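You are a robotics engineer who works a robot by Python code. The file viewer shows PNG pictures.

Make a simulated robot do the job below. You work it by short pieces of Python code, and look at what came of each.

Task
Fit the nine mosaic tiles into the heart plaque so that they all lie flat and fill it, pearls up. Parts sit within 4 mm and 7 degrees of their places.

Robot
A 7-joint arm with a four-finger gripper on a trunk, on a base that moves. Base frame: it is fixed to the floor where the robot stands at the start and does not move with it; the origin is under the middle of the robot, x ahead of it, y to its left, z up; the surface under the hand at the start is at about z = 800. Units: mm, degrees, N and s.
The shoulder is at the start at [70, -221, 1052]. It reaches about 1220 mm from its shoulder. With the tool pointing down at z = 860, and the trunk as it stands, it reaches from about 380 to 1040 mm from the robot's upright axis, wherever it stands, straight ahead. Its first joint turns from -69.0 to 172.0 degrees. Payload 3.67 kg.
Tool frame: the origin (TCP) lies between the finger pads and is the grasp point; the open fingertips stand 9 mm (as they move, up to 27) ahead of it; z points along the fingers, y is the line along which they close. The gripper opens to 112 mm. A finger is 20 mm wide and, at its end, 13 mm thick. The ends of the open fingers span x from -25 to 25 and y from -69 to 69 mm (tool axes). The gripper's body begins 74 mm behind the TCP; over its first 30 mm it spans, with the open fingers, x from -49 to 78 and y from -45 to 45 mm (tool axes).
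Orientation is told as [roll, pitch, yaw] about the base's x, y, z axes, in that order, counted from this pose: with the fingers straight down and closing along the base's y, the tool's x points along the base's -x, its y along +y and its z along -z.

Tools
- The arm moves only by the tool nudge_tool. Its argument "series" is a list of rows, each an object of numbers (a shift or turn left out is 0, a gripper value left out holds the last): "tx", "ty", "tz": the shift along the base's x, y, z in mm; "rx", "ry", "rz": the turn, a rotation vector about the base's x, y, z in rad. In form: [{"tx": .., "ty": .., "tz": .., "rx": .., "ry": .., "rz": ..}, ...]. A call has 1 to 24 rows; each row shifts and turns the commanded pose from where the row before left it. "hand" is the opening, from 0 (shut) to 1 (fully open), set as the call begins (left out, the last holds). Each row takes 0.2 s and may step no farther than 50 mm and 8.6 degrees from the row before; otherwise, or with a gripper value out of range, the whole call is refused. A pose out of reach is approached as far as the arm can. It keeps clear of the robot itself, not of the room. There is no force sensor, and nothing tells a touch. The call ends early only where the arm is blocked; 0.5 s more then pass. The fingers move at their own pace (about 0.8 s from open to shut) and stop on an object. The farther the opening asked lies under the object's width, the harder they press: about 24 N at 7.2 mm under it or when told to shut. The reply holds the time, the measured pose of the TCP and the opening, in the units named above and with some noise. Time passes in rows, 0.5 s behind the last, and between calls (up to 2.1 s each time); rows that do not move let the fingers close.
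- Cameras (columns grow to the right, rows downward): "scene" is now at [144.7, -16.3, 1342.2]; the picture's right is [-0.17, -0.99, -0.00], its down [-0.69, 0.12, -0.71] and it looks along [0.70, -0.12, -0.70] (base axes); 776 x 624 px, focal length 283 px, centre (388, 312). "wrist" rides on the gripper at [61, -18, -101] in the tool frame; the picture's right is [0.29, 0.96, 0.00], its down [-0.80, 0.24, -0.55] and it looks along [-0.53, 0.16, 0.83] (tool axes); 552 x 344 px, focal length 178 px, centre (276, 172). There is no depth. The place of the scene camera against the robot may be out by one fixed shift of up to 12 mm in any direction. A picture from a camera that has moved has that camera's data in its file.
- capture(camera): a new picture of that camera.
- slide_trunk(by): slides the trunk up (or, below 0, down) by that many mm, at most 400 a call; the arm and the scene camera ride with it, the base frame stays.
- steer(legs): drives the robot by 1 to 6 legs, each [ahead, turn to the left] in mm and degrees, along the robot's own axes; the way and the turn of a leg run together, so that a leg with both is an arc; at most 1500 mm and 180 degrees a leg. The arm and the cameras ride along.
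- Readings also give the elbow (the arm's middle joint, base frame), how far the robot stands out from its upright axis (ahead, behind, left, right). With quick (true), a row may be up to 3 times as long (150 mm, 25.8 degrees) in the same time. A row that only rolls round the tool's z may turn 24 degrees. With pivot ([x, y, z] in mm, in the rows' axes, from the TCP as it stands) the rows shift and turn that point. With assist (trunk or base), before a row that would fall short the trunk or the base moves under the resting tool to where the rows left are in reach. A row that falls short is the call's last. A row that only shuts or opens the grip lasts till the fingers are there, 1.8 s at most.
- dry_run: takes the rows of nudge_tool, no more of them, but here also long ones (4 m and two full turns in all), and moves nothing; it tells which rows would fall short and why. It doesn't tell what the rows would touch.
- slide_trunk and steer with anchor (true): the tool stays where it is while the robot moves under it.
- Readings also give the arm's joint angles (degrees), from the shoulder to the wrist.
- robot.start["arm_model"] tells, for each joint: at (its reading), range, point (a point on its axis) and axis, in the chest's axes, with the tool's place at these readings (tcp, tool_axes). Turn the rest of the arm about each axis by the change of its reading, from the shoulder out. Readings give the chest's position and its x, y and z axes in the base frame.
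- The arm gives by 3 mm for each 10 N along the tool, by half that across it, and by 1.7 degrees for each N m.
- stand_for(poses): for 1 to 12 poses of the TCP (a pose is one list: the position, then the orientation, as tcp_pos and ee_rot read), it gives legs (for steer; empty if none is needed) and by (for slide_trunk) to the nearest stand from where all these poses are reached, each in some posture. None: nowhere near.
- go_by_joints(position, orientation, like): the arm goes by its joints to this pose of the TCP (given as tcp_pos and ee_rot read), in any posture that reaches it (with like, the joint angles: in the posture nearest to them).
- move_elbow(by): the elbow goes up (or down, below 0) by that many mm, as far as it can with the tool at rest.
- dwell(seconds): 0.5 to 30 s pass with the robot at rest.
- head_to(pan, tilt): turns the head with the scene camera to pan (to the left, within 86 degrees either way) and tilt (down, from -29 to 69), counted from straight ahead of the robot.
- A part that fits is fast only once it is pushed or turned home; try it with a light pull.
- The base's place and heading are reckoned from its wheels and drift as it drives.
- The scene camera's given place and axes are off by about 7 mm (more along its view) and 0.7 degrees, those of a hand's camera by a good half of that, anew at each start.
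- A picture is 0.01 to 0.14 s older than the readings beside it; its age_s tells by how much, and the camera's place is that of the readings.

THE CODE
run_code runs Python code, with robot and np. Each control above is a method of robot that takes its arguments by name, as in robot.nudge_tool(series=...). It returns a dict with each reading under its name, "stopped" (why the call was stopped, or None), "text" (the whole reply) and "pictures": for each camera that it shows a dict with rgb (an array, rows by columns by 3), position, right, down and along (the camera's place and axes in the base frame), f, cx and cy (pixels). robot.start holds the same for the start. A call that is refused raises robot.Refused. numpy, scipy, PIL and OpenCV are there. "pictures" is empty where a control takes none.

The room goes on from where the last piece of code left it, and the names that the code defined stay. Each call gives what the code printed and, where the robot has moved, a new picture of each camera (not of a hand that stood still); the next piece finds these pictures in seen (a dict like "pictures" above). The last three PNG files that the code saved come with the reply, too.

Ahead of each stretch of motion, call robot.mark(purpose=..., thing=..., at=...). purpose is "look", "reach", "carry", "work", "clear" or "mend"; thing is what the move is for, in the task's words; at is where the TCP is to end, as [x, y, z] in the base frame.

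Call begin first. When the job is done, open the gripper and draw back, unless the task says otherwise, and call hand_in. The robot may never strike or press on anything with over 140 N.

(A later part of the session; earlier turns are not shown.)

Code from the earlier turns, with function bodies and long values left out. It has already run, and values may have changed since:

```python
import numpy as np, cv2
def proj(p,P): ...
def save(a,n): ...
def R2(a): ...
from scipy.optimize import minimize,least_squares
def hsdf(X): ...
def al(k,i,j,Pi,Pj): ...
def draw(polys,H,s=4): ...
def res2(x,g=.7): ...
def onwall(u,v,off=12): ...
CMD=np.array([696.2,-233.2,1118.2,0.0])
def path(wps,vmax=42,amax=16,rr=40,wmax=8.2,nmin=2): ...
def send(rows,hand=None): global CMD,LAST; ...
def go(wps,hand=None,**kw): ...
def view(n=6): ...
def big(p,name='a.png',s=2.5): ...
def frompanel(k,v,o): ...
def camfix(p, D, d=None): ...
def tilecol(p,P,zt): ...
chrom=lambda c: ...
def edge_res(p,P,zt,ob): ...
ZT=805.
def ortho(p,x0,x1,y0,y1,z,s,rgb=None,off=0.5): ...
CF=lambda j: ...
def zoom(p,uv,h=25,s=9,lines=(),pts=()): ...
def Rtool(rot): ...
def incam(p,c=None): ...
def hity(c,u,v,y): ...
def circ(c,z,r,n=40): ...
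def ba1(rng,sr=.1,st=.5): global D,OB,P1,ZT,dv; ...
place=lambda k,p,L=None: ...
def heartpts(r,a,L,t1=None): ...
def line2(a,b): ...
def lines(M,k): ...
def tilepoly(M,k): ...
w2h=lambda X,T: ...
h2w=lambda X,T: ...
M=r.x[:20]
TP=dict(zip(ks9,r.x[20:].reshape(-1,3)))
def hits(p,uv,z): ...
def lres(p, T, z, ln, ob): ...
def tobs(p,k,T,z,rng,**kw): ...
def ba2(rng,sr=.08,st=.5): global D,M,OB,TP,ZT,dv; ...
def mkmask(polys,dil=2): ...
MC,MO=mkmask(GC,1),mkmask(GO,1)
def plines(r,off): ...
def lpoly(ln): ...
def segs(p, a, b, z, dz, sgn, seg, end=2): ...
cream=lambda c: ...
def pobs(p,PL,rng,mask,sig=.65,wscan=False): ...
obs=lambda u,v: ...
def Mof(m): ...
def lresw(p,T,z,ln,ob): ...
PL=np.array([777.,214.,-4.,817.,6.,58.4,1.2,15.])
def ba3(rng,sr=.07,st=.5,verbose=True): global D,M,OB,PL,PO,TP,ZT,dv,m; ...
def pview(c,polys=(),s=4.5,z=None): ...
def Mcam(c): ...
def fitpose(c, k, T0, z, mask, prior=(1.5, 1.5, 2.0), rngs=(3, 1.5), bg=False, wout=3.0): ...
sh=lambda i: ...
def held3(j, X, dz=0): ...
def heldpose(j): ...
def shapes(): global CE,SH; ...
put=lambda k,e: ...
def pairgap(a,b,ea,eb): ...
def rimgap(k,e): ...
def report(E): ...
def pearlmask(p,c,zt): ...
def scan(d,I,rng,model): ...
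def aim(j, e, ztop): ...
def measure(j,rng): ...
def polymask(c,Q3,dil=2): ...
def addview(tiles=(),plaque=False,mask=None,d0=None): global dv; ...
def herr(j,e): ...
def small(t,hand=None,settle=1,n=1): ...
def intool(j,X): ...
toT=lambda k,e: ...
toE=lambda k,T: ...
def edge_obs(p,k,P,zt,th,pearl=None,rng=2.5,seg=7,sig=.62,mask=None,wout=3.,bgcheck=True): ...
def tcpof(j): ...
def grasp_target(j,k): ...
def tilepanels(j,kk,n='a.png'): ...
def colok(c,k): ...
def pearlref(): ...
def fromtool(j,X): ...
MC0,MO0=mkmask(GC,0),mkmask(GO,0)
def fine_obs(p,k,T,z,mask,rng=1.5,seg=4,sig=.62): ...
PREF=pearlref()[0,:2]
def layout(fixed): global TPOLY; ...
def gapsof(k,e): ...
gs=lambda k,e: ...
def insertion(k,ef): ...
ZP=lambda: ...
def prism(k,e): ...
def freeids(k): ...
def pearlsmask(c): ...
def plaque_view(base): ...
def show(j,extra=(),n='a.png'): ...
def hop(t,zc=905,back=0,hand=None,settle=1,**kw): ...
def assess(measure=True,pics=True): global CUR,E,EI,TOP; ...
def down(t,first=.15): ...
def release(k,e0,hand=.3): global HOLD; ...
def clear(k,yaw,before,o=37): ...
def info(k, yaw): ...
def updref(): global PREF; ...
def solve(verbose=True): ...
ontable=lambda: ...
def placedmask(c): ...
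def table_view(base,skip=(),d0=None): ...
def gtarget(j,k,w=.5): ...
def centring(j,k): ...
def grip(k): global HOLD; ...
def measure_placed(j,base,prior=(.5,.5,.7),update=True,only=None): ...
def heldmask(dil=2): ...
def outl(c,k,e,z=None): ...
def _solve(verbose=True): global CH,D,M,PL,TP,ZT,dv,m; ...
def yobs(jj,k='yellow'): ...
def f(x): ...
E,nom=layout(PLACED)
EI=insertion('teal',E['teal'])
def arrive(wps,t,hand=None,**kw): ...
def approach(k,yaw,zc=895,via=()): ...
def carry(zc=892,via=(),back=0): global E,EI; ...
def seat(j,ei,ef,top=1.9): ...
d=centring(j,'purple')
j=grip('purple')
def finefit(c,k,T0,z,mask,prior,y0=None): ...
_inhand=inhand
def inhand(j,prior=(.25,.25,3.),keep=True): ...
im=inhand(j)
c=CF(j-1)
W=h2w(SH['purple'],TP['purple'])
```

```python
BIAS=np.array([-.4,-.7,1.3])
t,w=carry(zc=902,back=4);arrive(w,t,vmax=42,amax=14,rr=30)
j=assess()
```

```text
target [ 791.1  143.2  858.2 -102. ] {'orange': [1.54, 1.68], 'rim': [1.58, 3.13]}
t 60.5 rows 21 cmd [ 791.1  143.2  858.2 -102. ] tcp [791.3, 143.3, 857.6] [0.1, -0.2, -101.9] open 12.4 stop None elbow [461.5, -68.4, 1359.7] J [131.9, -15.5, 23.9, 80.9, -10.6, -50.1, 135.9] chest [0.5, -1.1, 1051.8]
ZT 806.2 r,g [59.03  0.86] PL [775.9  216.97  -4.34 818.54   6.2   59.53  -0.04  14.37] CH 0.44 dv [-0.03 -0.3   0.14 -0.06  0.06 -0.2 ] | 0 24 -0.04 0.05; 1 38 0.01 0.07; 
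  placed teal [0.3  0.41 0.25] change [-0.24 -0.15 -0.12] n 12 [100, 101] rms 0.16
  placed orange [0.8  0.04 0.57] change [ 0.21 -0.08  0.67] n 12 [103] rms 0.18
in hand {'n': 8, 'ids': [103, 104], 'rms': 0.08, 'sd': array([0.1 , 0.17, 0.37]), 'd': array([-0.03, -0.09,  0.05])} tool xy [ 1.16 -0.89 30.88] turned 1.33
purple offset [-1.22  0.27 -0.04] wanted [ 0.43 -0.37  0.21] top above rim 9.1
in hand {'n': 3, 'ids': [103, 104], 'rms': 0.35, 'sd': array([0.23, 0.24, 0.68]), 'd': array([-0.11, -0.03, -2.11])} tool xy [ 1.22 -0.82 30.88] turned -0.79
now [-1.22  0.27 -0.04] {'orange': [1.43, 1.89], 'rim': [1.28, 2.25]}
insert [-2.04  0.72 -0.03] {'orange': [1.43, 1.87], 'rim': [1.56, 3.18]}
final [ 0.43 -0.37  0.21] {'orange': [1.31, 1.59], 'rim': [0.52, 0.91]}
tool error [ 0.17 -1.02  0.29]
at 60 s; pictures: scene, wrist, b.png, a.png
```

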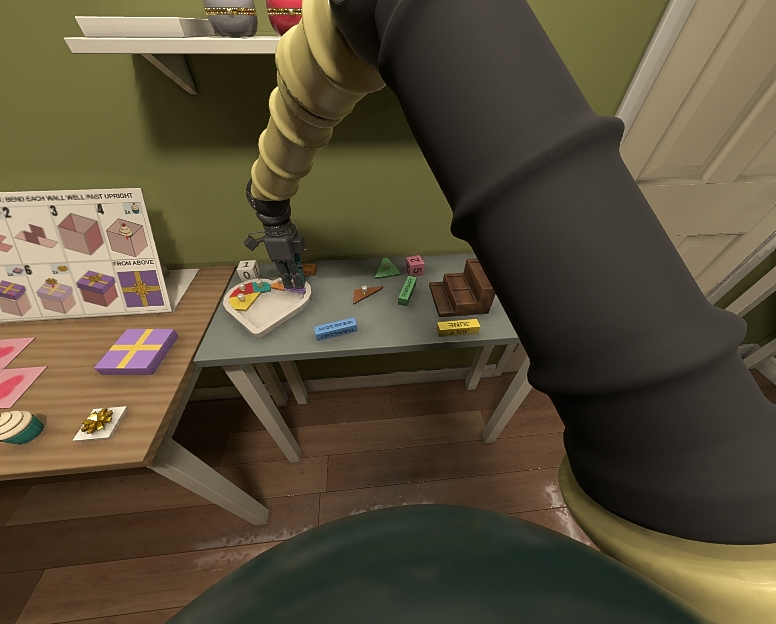

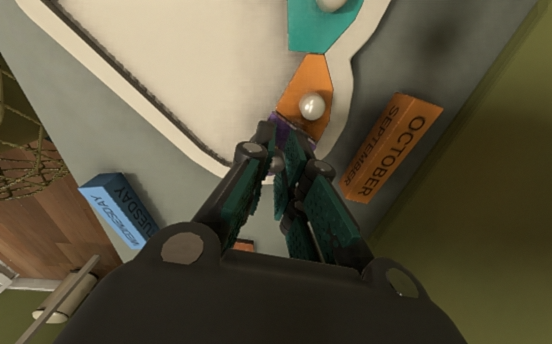

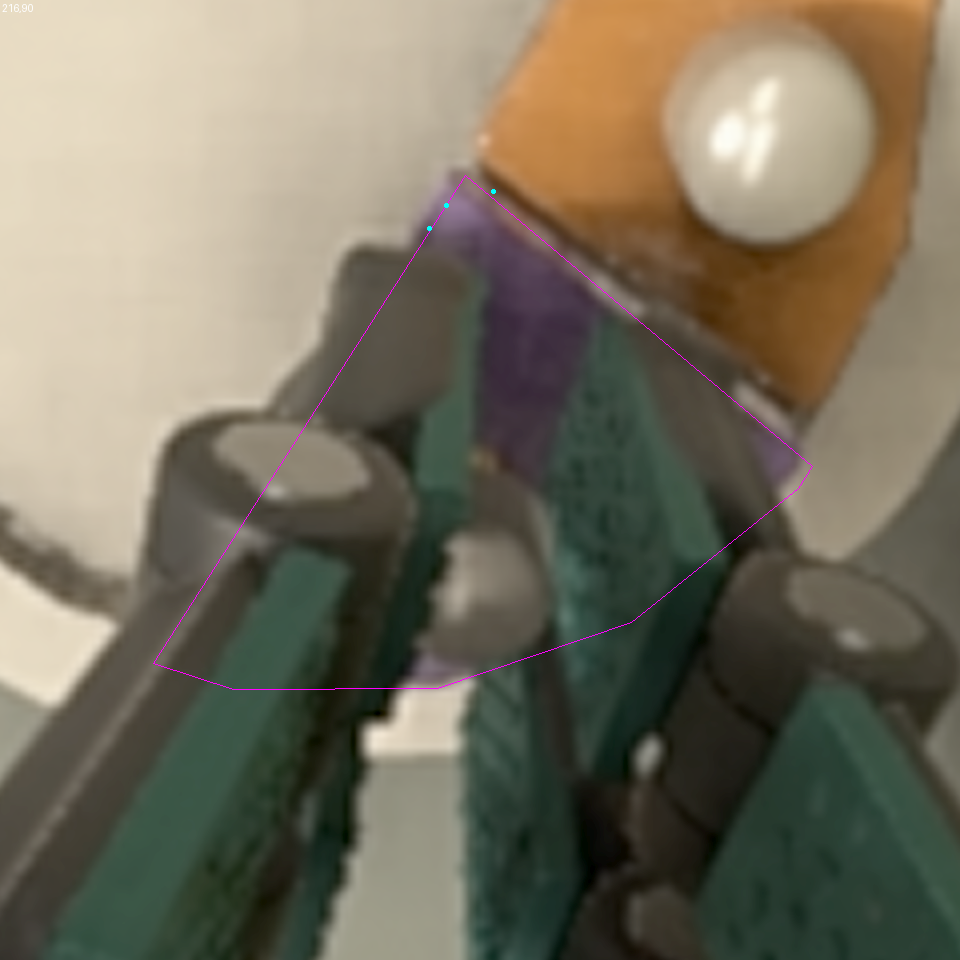

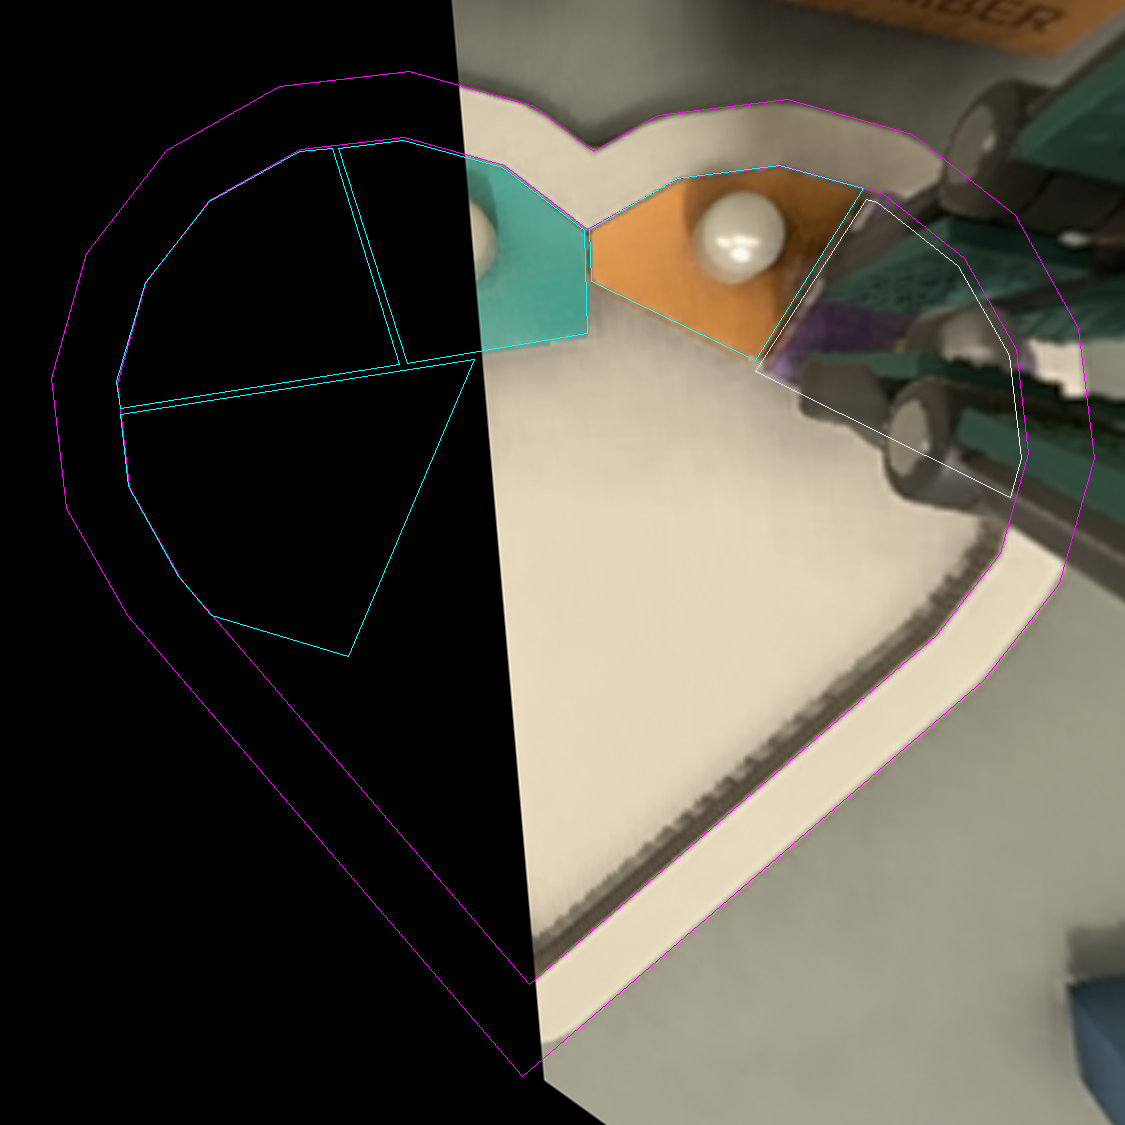

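```python
seat(j,np.array([-1.5,.45,0]),E['purple']+[.25,.05,0],top=1.7);j=assess(measure=False)
```

```text
t 61.8 rows 6 cmd [ 793.   142.5  850.8 -101.7] tcp [793.3, 143.0, 852.7] [0.1, -0.1, -101.9] open 12.4 stop None elbow [465.0, -68.1, 1356.6] J [131.4, -15.6, 23.6, 80.9, -10.5, -49.6, 135.8] chest [0.4, -0.9, 1051.8]
ZT 806.19 r,g [59.02  0.85] PL [775.95 216.86  -4.35 818.56   6.2   59.54  -0.04  14.37] CH 0.43 dv [-0.06 -0.22  0.03 -0.76  0.79 -0.61] | 0 26 -0.03 0.05; 1 39 0.01 0.07; 
in hand {'n': 8, 'ids': [103, 104], 'rms': 0.08, 'sd': array([0.1 , 0.17, 0.37]), 'd': array([-0.03, -0.1 , -0.02])} tool xy [ 1.17 -1.   30.87] turned 1.31
purple offset [-0.36 -0.57 -0.11] wanted [ 0.44 -0.38  0.21] top above rim 2.77
in hand {'n': 4, 'ids': [103, 104], 'rms': 0.06, 'sd': array([0.17, 0.23, 0.59]), 'd': array([-0.16, -0.06, -1.29])} tool xy [ 1.29 -0.94 30.87] turned 0.03
now [-0.36 -0.57 -0.11] {'orange': [1.73, 2.26], 'rim': [0.66, 1.18]}
insert [-2.03  0.71 -0.03] {'orange': [1.43, 1.87], 'rim': [1.56, 3.18]}
final [ 0.44 -0.38  0.21] {'orange': [1.31, 1.59], 'rim': [0.52, 0.91]}
tool error [-0.72 -1.39  1.37]
at 62 s; pictures: scene, wrist, b.png, a.png
```

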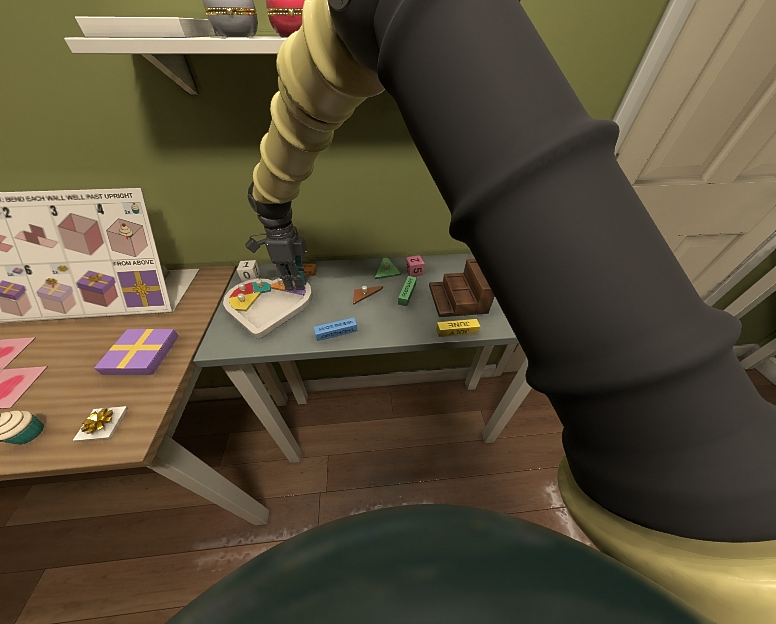

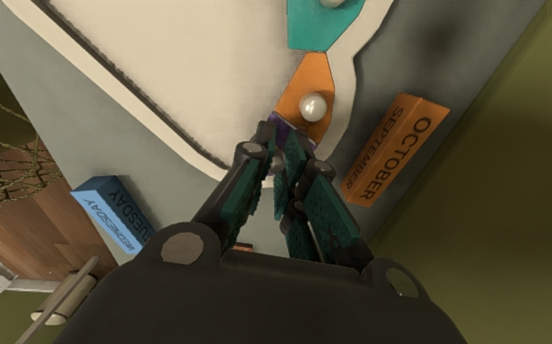

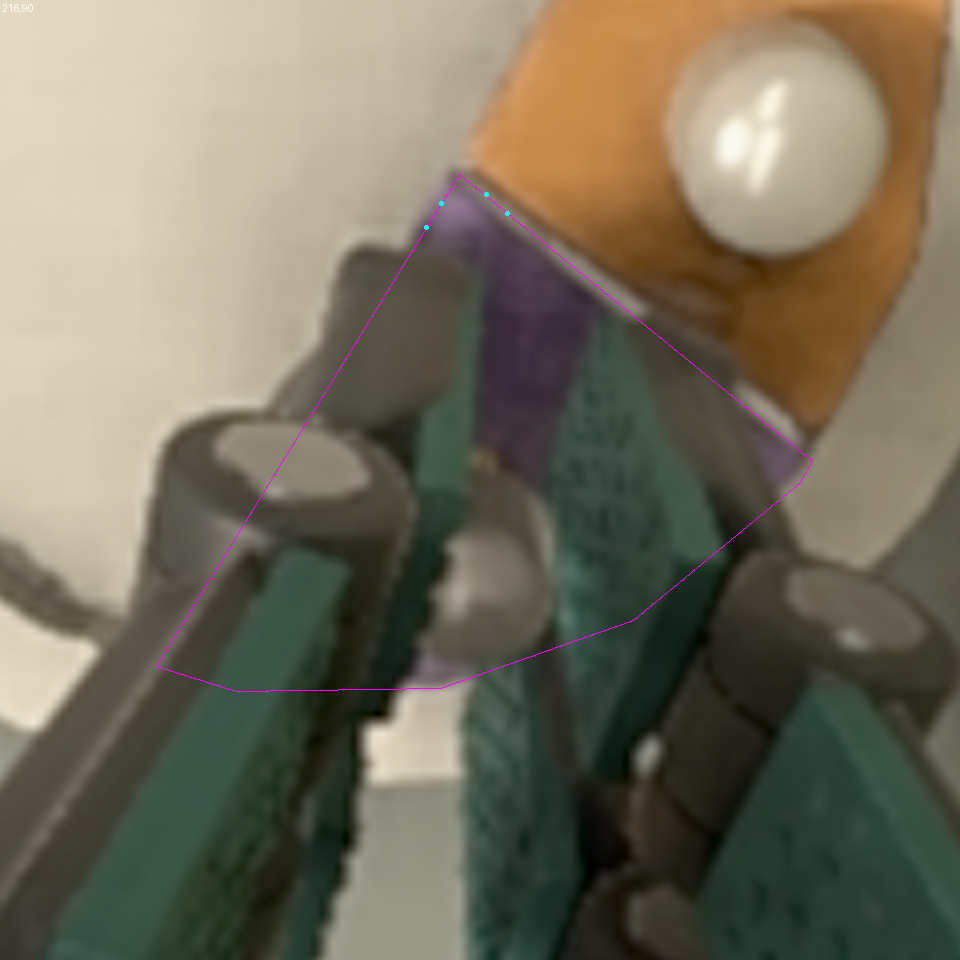

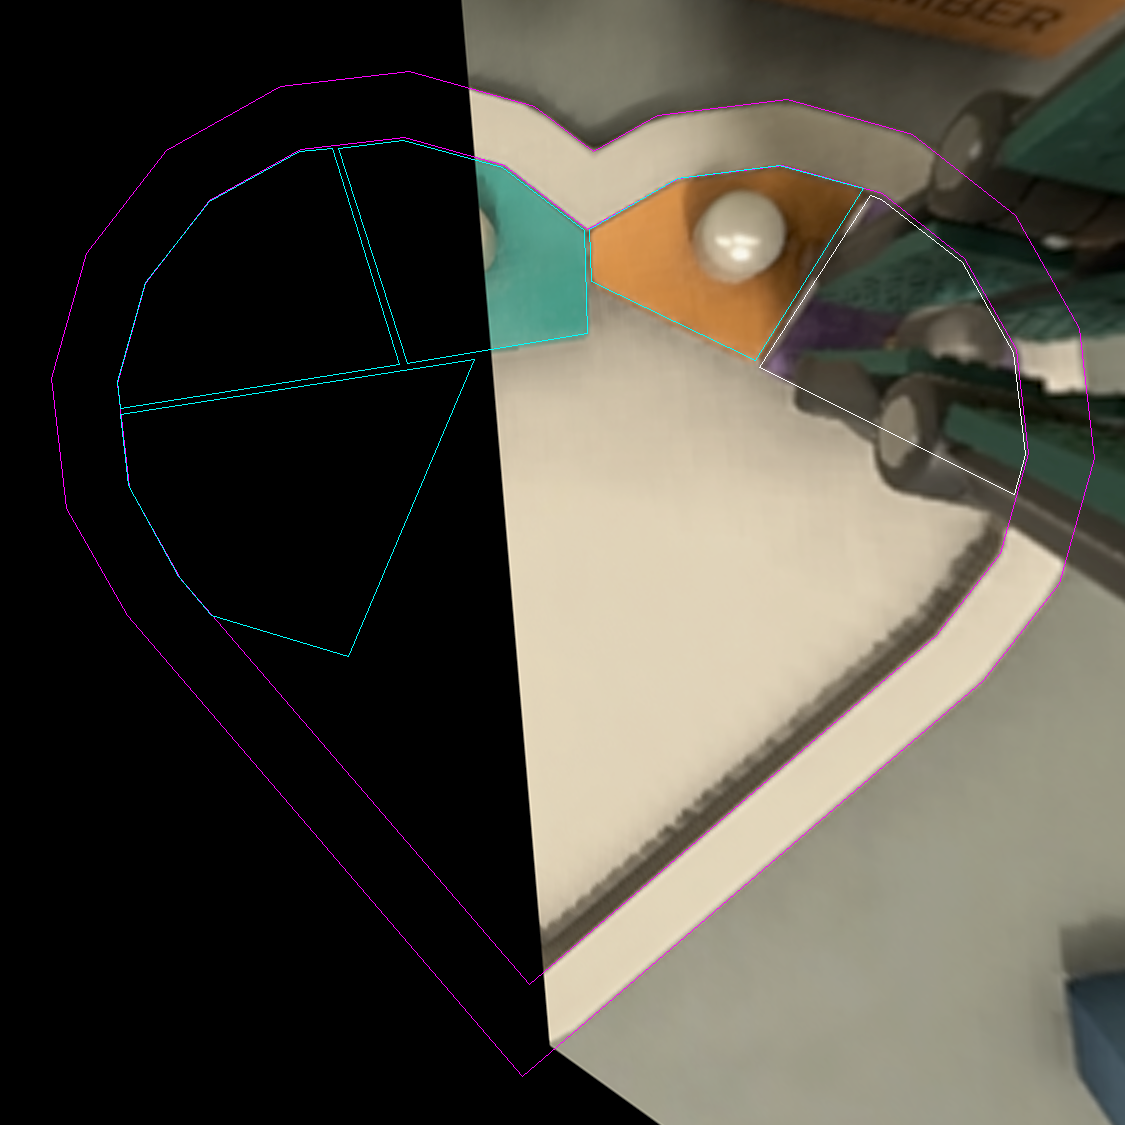

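```python
small(CMD+[1.15,.3,-1.1,.25],settle=2)
j=release('purple',CUR+[.9,.3,.2],hand=.33)
pts=measure_placed(j,MO0,only=['purple','orange']);show(j)
j,d=approach('green',23,zc=895)
```

```text
t 62.5 rows 3 cmd [ 794.1  142.8  849.7 -101.5] tcp [792.5, 142.9, 850.7] [-0.1, -0.1, -101.5] open 12.4 stop None elbow [466.6, -66.6, 1356.5] J [131.2, -15.5, 23.7, 80.6, -10.6, -49.8, 135.3] chest [0.3, -1.0, 1051.9]
t 63.1 rows 1 cmd [ 794.1  142.8  849.7 -101.5] tcp [792.7, 142.8, 850.4] [-0.1, -0.1, -101.5] open 36.7 stop None elbow [463.6, -67.2, 1354.1] J [131.1, -15.5, 23.7, 80.6, -10.6, -49.8, 135.3] chest [0.4, -0.9, 1051.8]
ZT 806.22 r,g [59.01  0.85] PL [775.9  216.87  -4.35 818.61   6.2   59.54  -0.04  14.36] CH 0.43 dv [-0.01 -0.19  0.03  0.38  0.06 -1.62] | 0 24 -0.02 0.04; 1 42 0.01 0.07; 
  placed orange [0.78 0.05 0.76] change [-0.02  0.01  0.19] n 12 [103] rms 0.09
t 67.8 rows 22 cmd [ 857.  -122.8  836.5   23. ] tcp [855.5, -123.1, 837.0] [0.1, 0.1, 23.2] open 36.7 stop None elbow [511.3, -370.1, 1286.0] J [121.1, 19.2, 38.3, 84.0, -50.6, -59.2, 16.4] chest [0.2, -0.3, 1052.6]
ZT 806.18 r,g [59.09  0.91] PL [775.89 216.86  -4.35 818.63   6.2   59.53  -0.04  14.36] CH 0.43 dv [-0.03 -0.08  0.05  0.59 -0.47  1.39] | green 12 -0.05 0.18; brown 37 -0.01 0.08; 
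pearl off centre (base) [ 1.99 -0.2 ] tile below tcp 31.55
at 68 s; pictures: scene, wrist, a.png
```

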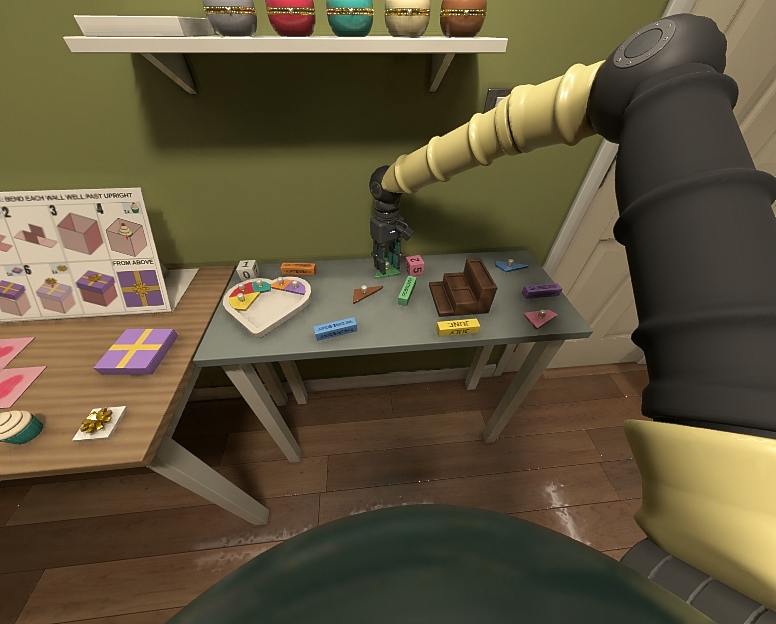

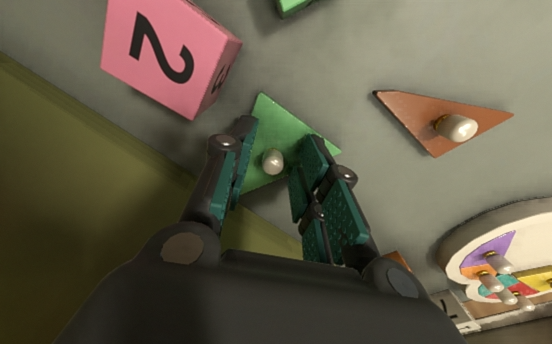

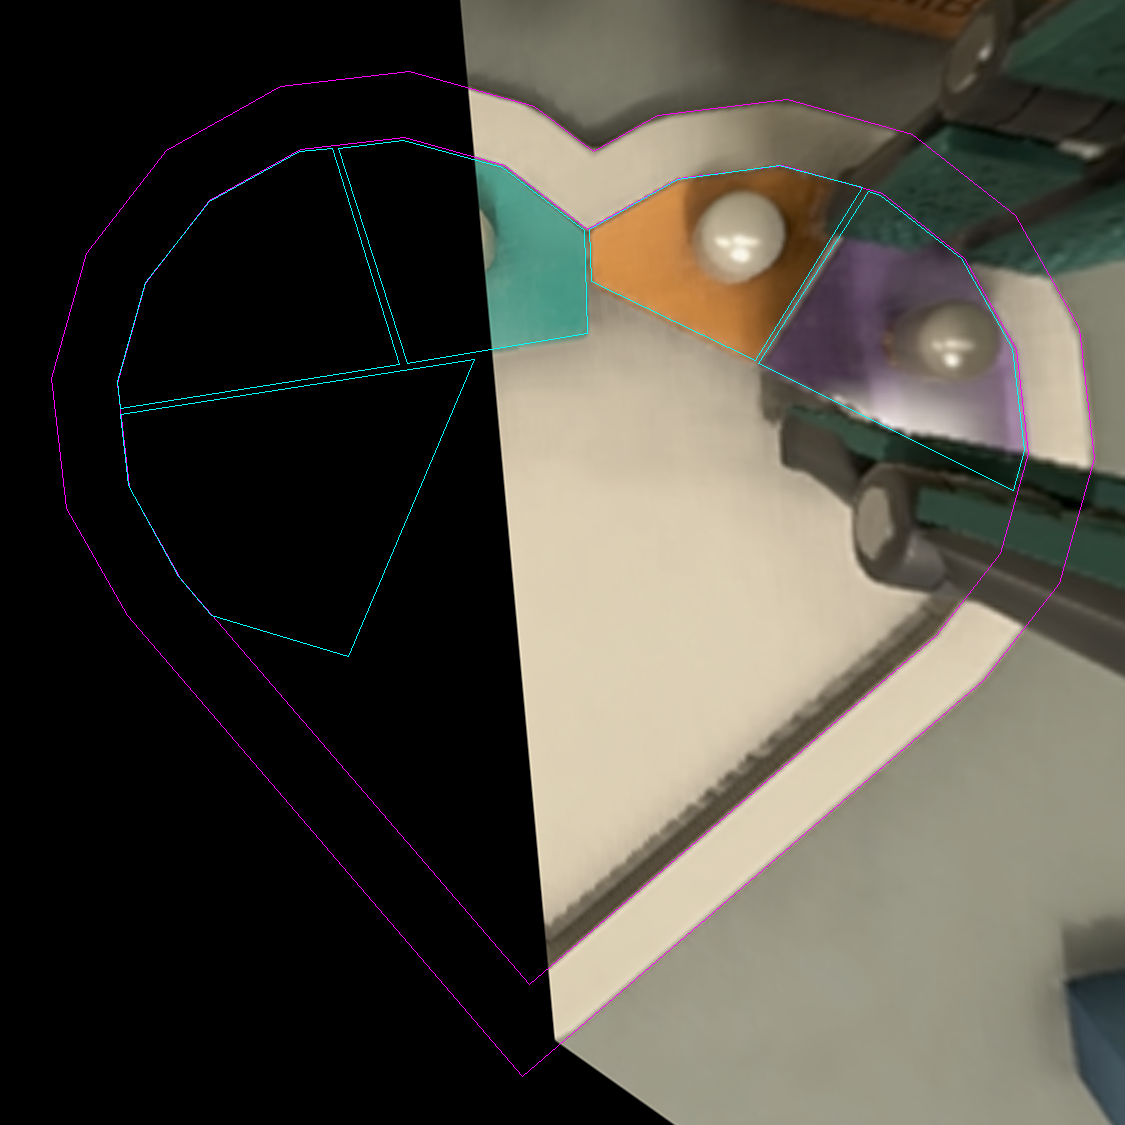

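```python
small(CMD+[d[0]*.85,d[1]*.85,0,0],settle=1)
j=grip('green');save(inhand(j),'a.png')
```

```text
t 68.4 rows 2 cmd [ 858.7 -123.   836.5   23. ] tcp [857.7, -122.0, 837.2] [0.1, 0.1, 23.2] open 36.7 stop None elbow [512.5, -371.6, 1284.0] J [120.9, 19.1, 38.4, 83.6, -50.5, -59.4, 16.2] chest [0.4, -0.3, 1052.6]
t 69.2 rows 1 cmd [ 858.7 -123.   836.5   23. ] tcp [857.9, -122.3, 837.2] [0.0, 0.1, 23.2] open 12.2 stop None elbow [512.5, -371.6, 1284.0] J [120.9, 19.1, 38.3, 83.6, -50.5, -59.4, 16.2] chest [0.3, -0.3, 1052.6]
ZT 806.13 r,g [59.05  0.88] PL [775.88 216.85  -4.35 818.63   6.2   59.52  -0.04  14.36] CH 0.43 dv [ 0.   -0.02 -0.    0.09 -0.27  1.11] | brown 35 -0.01 0.08; 
in hand {'n': 47, 'ids': [100, 103, 105], 'rms': 0.15, 'sd': array([0.04, 0.08, 0.1 ]), 'd': array([-0.16, -0.14, -0.22])} tool xy [ 1.37 -0.97 31.09] turned -0.22
camera moved [ 2.41  0.19 -0.44]
in hand {'n': 47, 'ids': [100, 103, 105], 'rms': 0.15, 'sd': array([0.04, 0.08, 0.1 ]), 'd': array([-0.16, -0.14, -0.  ])} tool xy [ 1.37 -0.96 31.09] turned -0.22
at 69 s; pictures: scene, wrist, a.png
```

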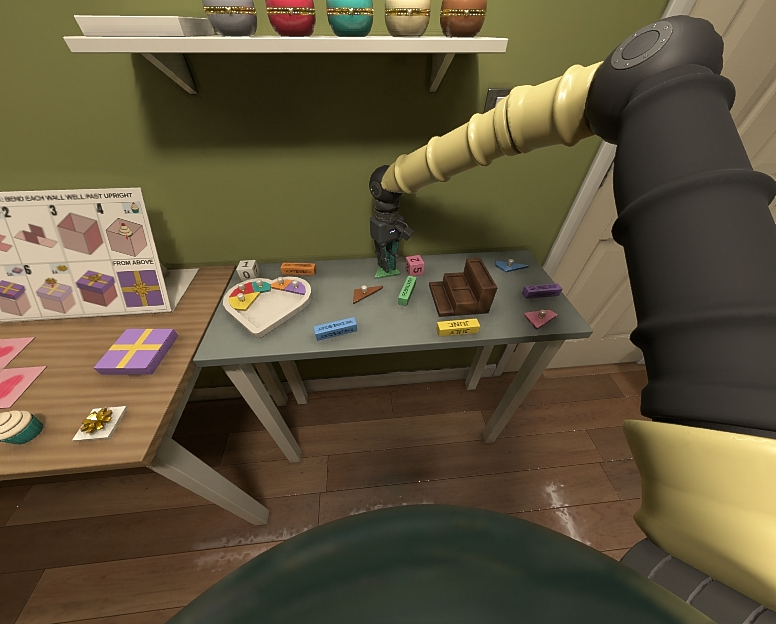

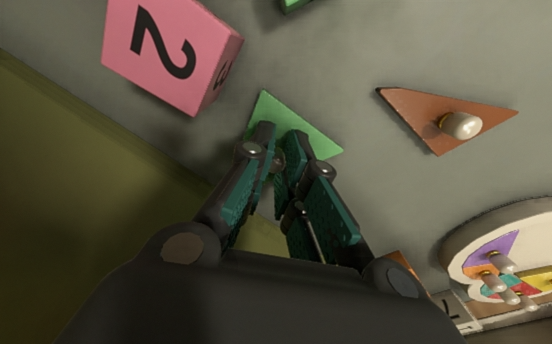

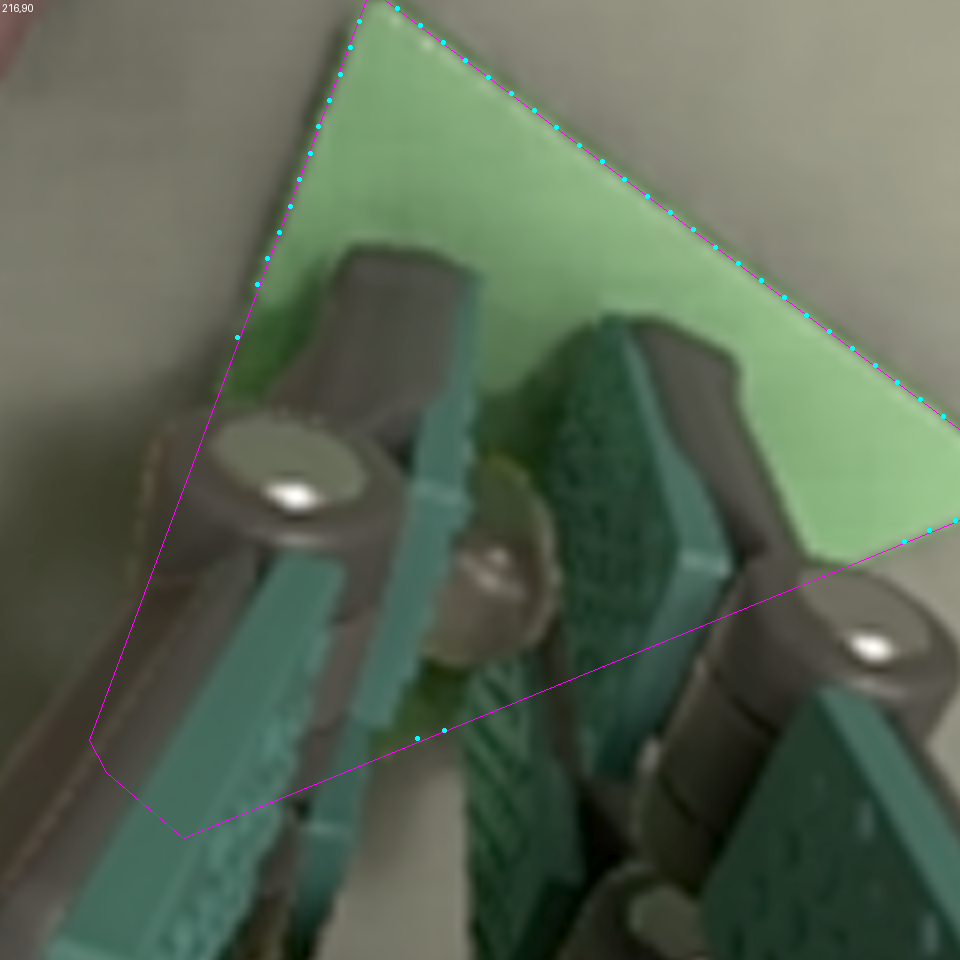

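```python
BIAS=np.array([0,-1.,1.0])
t,w=carry(zc=897,back=4);arrive(w,t,vmax=42,amax=14,rr=28)
j=assess()
```

```text
target [760.8 176.7 858.8 -70. ] {'teal': [1.1, 1.16], 'purple': [1.45, 1.69], 'orange': [1.21, 1.83], 'rim': [1.26, 1.37]}
t 73.2 rows 18 cmd [760.8 176.7 858.8 -70. ] tcp [761.2, 175.6, 859.5] [-0.2, 0.0, -69.8] open 12.2 stop None elbow [467.9, -83.1, 1361.0] J [131.4, -13.4, 31.1, 83.0, -19.3, -50.6, 112.9] chest [0.4, -0.2, 1052.5]
ZT 806.13 r,g [59.05  0.88] PL [775.89 216.81  -4.35 818.7    6.2   59.51  -0.04  14.37] CH 0.46 dv [ 0.03 -0.23 -0.09 -0.45  0.38 -0.49] | 0 17 -0.06 0.05; 1 42 0.01 0.08; 
  placed yellow [-0.32  1.4  -0.52] change [-0.   -0.01 -0.08] n 21 [107] rms 0.06
  placed teal [0.13 0.37 0.14] change [-0.17 -0.04 -0.11] n 4 [101] rms 0.03
in hand {'n': 47, 'ids': [100, 103, 105], 'rms': 0.16, 'sd': array([0.04, 0.08, 0.1 ]), 'd': array([-0.17, -0.14, -0.  ])} tool xy [ 1.38 -0.99 31.06] turned -0.22
green offset [-0.12 -0.59 -0.2 ] wanted [ 0.27 -0.78  0.11] top above rim 9.92
in hand {'n': 44, 'ids': [100, 103, 105], 'rms': 0.32, 'sd': array([0.05, 0.08, 0.14]), 'd': array([ 0.19, -0.11,  0.02])} tool xy [ 1.04 -1.1  31.06] turned -0.2
now [-0.12 -0.59 -0.2 ] {'teal': [1.89, 1.95], 'purple': [1.29, 1.61], 'orange': [1.01, 1.66], 'rim': [0.49, 0.57]}
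insert [ 0.04  0.19 -0.13] {'teal': [1.1, 1.15], 'purple': [1.45, 1.69], 'orange': [1.2, 1.82], 'rim': [1.25, 1.36]}
final [ 0.27 -0.78  0.11] {'teal': [1.93, 1.93], 'purple': [0.9, 0.92], 'orange': [0.86, 1.3], 'rim': [0.47, 0.67]}
tool error [-0.19 -1.76  0.86]
at 73 s; pictures: scene, wrist, b.png, a.png
```

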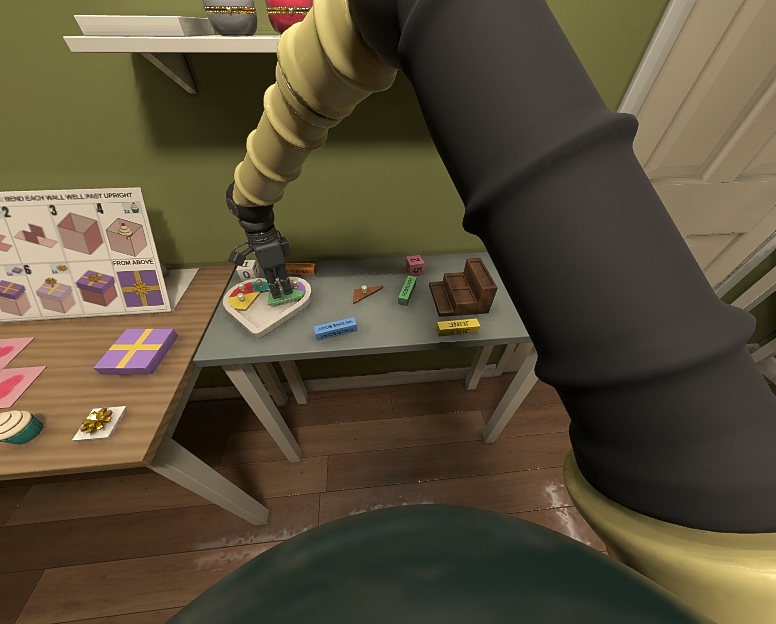

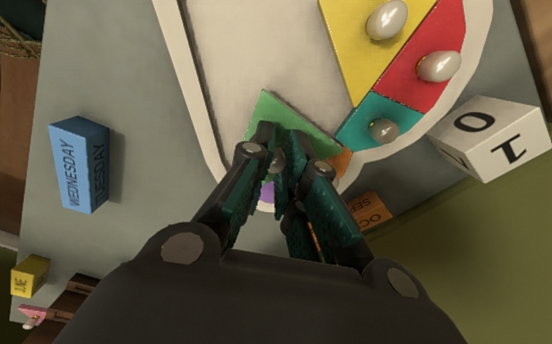

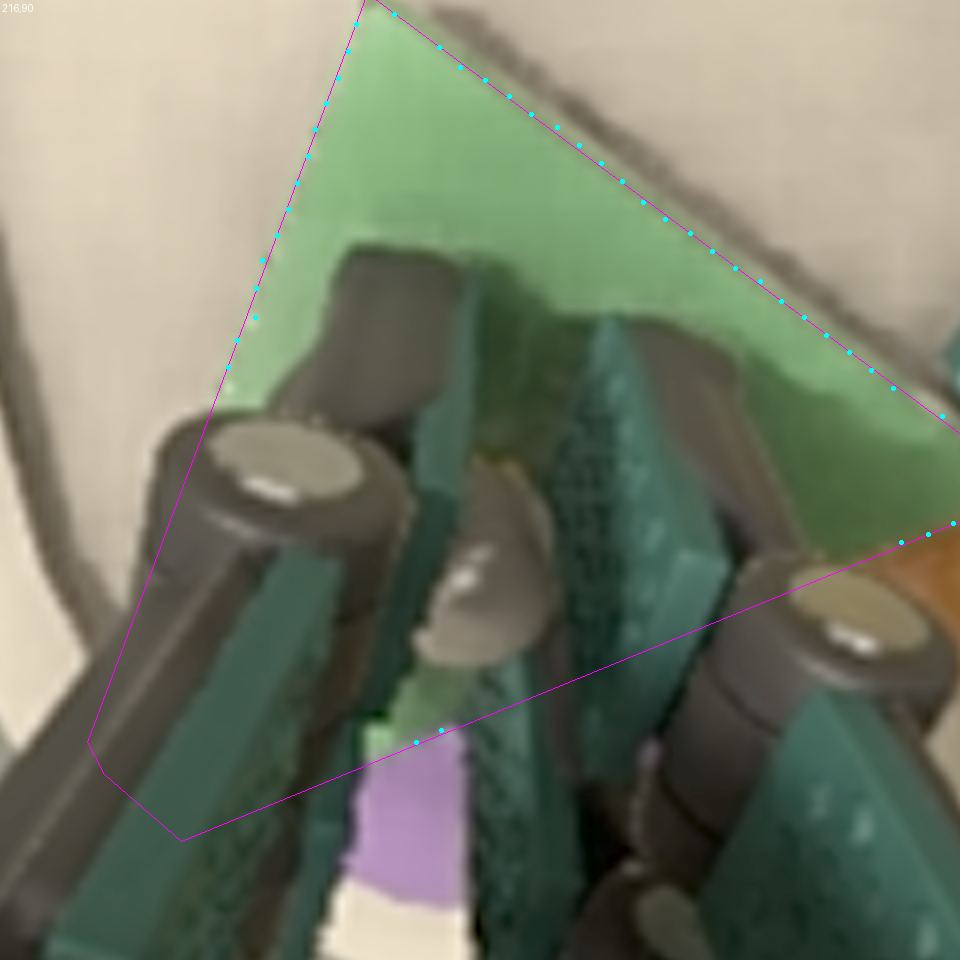

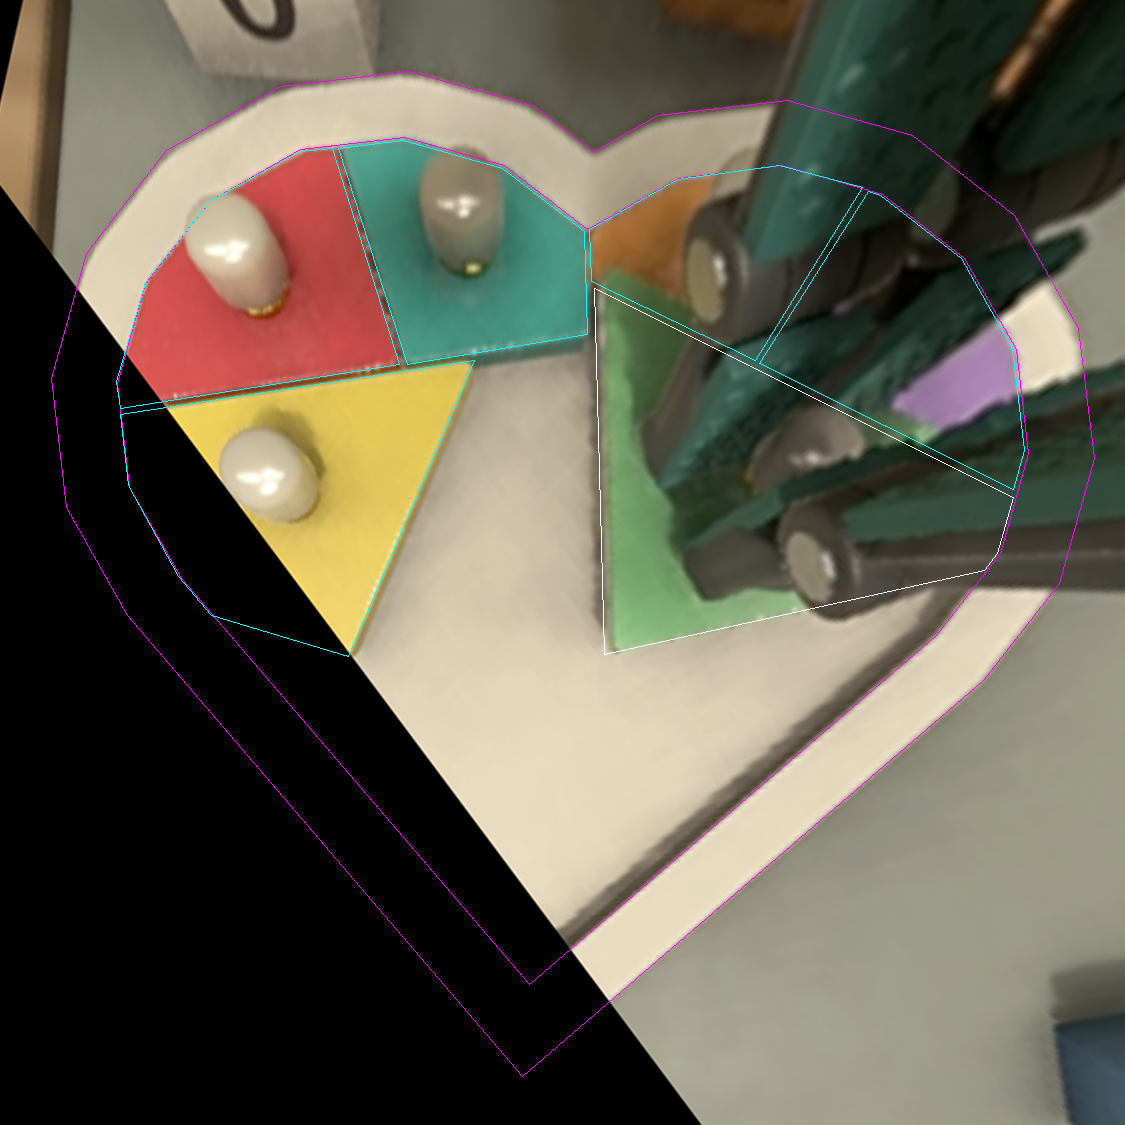

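```python
t=aim(j,EI+[.05,.15,0],PL[3]+1.6);print(t-CMD)
down(t);j=assess(measure=False)
```

```text
[ 0.28007602  0.90546235 -8.32025553  0.07003036]
t 74.1 rows 4 cmd [761.1 177.6 850.5 -69.9] tcp [760.5, 178.4, 850.7] [-0.2, 0.1, -69.8] open 12.2 stop None elbow [468.4, -79.2, 1357.1] J [130.8, -13.7, 30.8, 82.9, -19.3, -50.0, 113.0] chest [0.4, -0.0, 1052.6]
ZT 806.12 r,g [59.04  0.88] PL [775.92 216.75  -4.35 818.76   6.2   59.5   -0.05  14.38] CH 0.47 dv [ 0.11 -0.06 -0.07 -1.06  0.56 -0.91] | 0 19 -0.05 0.04; 1 46 0.01 0.07; 
in hand {'n': 47, 'ids': [100, 103, 105], 'rms': 0.16, 'sd': array([0.04, 0.08, 0.1 ]), 'd': array([-0.17, -0.12, -0.  ])} tool xy [ 1.4  -1.04 31.05] turned -0.22
green offset [ 0.03  1.29 -0.18] wanted [ 0.27 -0.76  0.11] top above rim 1.24
in hand {'n': 39, 'ids': [100, 105], 'rms': 0.2, 'sd': array([0.05, 0.08, 0.13]), 'd': array([ 0.24, -0.16, -0.21])} tool xy [ 1.04 -1.23 31.05] turned -0.43
now [ 0.03  1.29 -0.18] {'teal': [0.02, 0.08], 'purple': [1.86, 2.14], 'orange': [1.57, 2.23], 'rim': [2.13, 2.42]}
insert [ 0.04  0.19 -0.13] {'teal': [1.09, 1.14], 'purple': [1.44, 1.68], 'orange': [1.19, 1.81], 'rim': [1.24, 1.35]}
final [ 0.27 -0.76  0.11] {'teal': [1.91, 1.92], 'purple': [0.9, 0.92], 'orange': [0.85, 1.3], 'rim': [0.47, 0.67]}
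tool error [-0.06 -0.84  0.55]
at 74 s; pictures: scene, wrist, b.png, a.png
```

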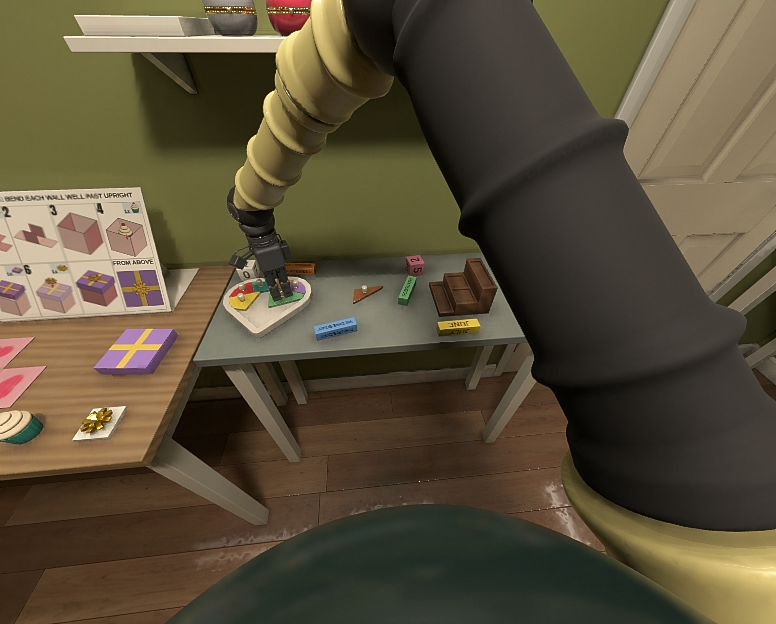

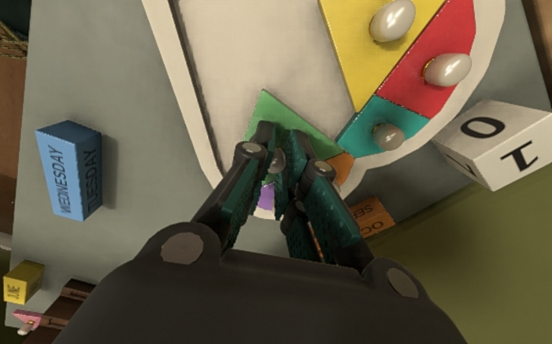

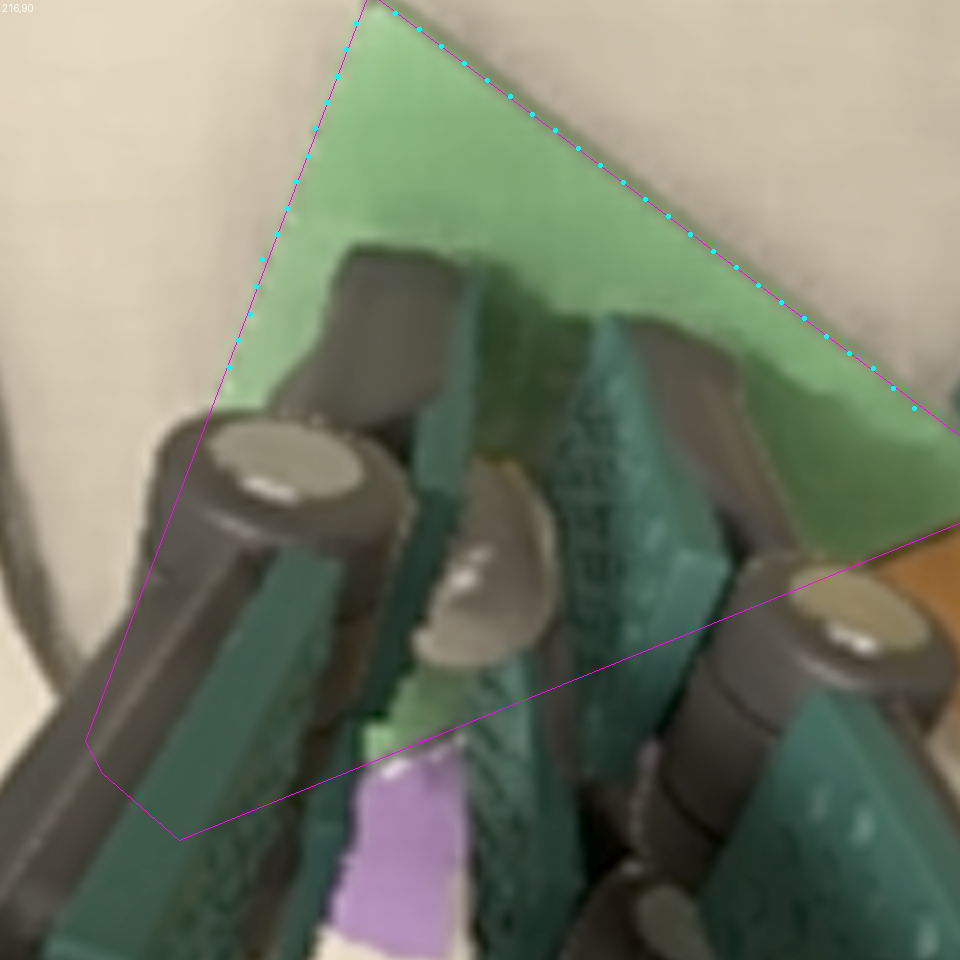

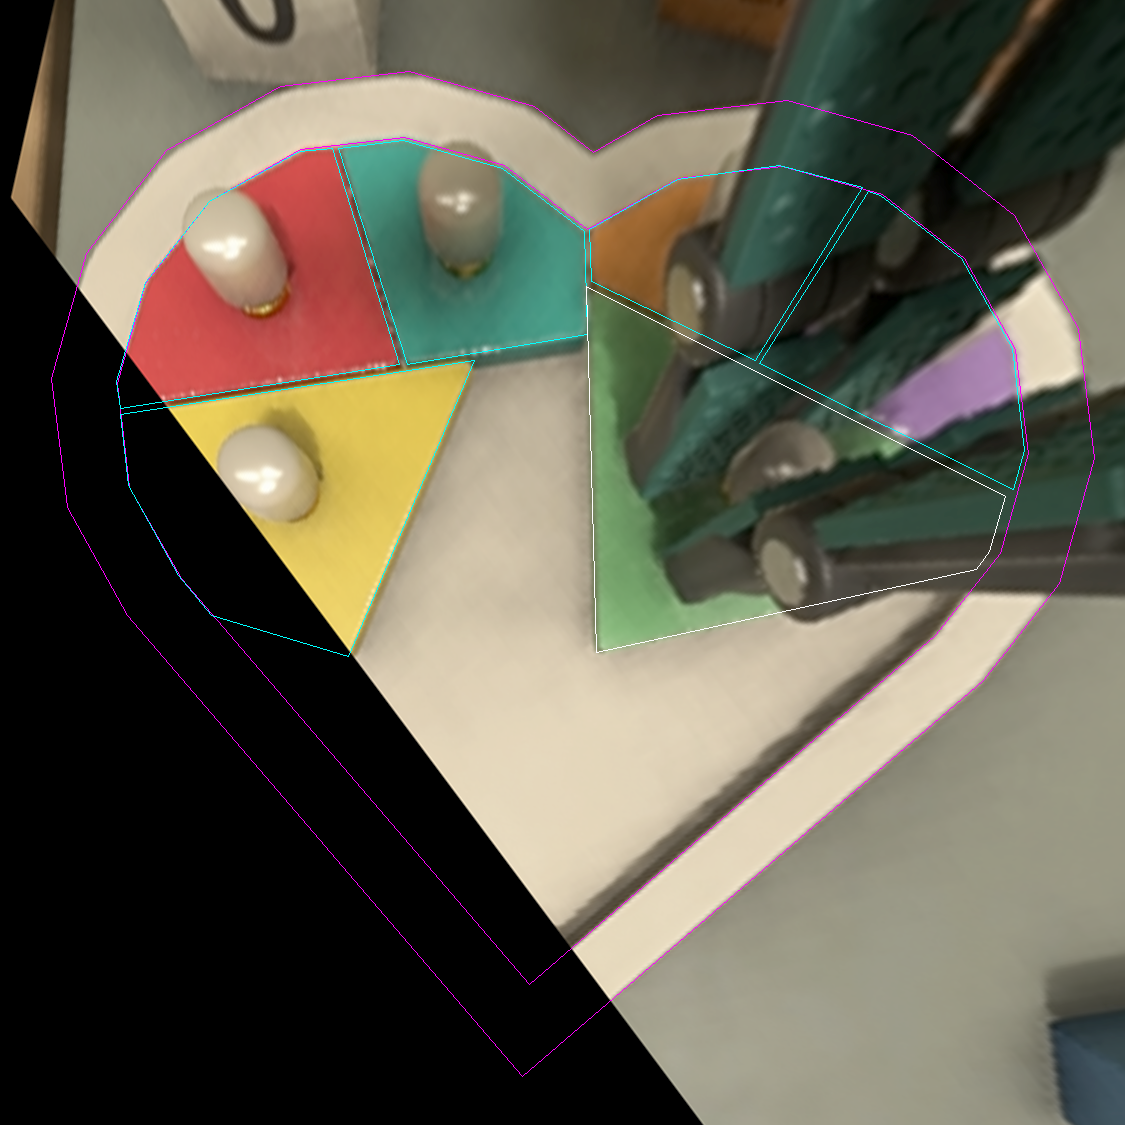

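```python
t=aim(j,np.array([.7,-1.05,.1]),PL[3]+1.5);print(t-CMD,gs('green',np.array([.7,-1.05,.1])))
small(t,settle=2);j=assess(measure=False)
```

```text
[ 0.49431623 -2.3725036   0.26236037  0.2756897 ] {'teal': [2.24, 2.25], 'purple': [0.4, 0.42], 'orange': [0.34, 0.79], 'rim': [0.27, 0.67]}
t 74.8 rows 3 cmd [761.6 175.3 850.8 -69.7] tcp [762.0, 175.5, 852.1] [-0.2, 0.1, -69.8] open 12.2 stop None elbow [468.3, -78.8, 1354.1] J [130.9, -13.6, 30.8, 82.9, -19.3, -50.0, 112.8] chest [0.3, 0.1, 1052.6]
ZT 806.14 r,g [59.03  0.88] PL [775.84 216.77  -4.35 818.79   6.2   59.51  -0.05  14.38] CH 0.48 dv [ 0.01 -0.16 -0.09  1.46  0.39 -0.56] | 0 18 -0.03 0.04; 1 42 0.01 0.08; 
in hand {'n': 47, 'ids': [100, 103, 105], 'rms': 0.15, 'sd': array([0.04, 0.08, 0.1 ]), 'd': array([-0.17, -0.14,  0.  ])} tool xy [ 1.45 -0.99 31.02] turned -0.22
green offset [ 0.9  -0.45 -0.16] wanted [ 0.26 -0.78  0.11] top above rim 1.88
in hand {'n': 42, 'ids': [100, 103, 105], 'rms': 0.19, 'sd': array([0.05, 0.08, 0.13]), 'd': array([ 0.18, -0.15, -0.03])} tool xy [ 1.14 -1.13 31.02] turned -0.25
now [ 0.9  -0.45 -0.16] {'teal': [1.83, 1.89], 'purple': [0.4, 0.67], 'orange': [0.14, 0.77], 'rim': [0.87, 1.2]}
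insert [ 0.04  0.18 -0.13] {'teal': [1.09, 1.14], 'purple': [1.45, 1.69], 'orange': [1.2, 1.82], 'rim': [1.25, 1.36]}
final [ 0.26 -0.78  0.11] {'teal': [1.92, 1.93], 'purple': [0.9, 0.92], 'orange': [0.86, 1.3], 'rim': [0.47, 0.67]}
tool error [ 0.05 -0.34  0.93]
at 75 s; pictures: scene, wrist, b.png, a.png
```

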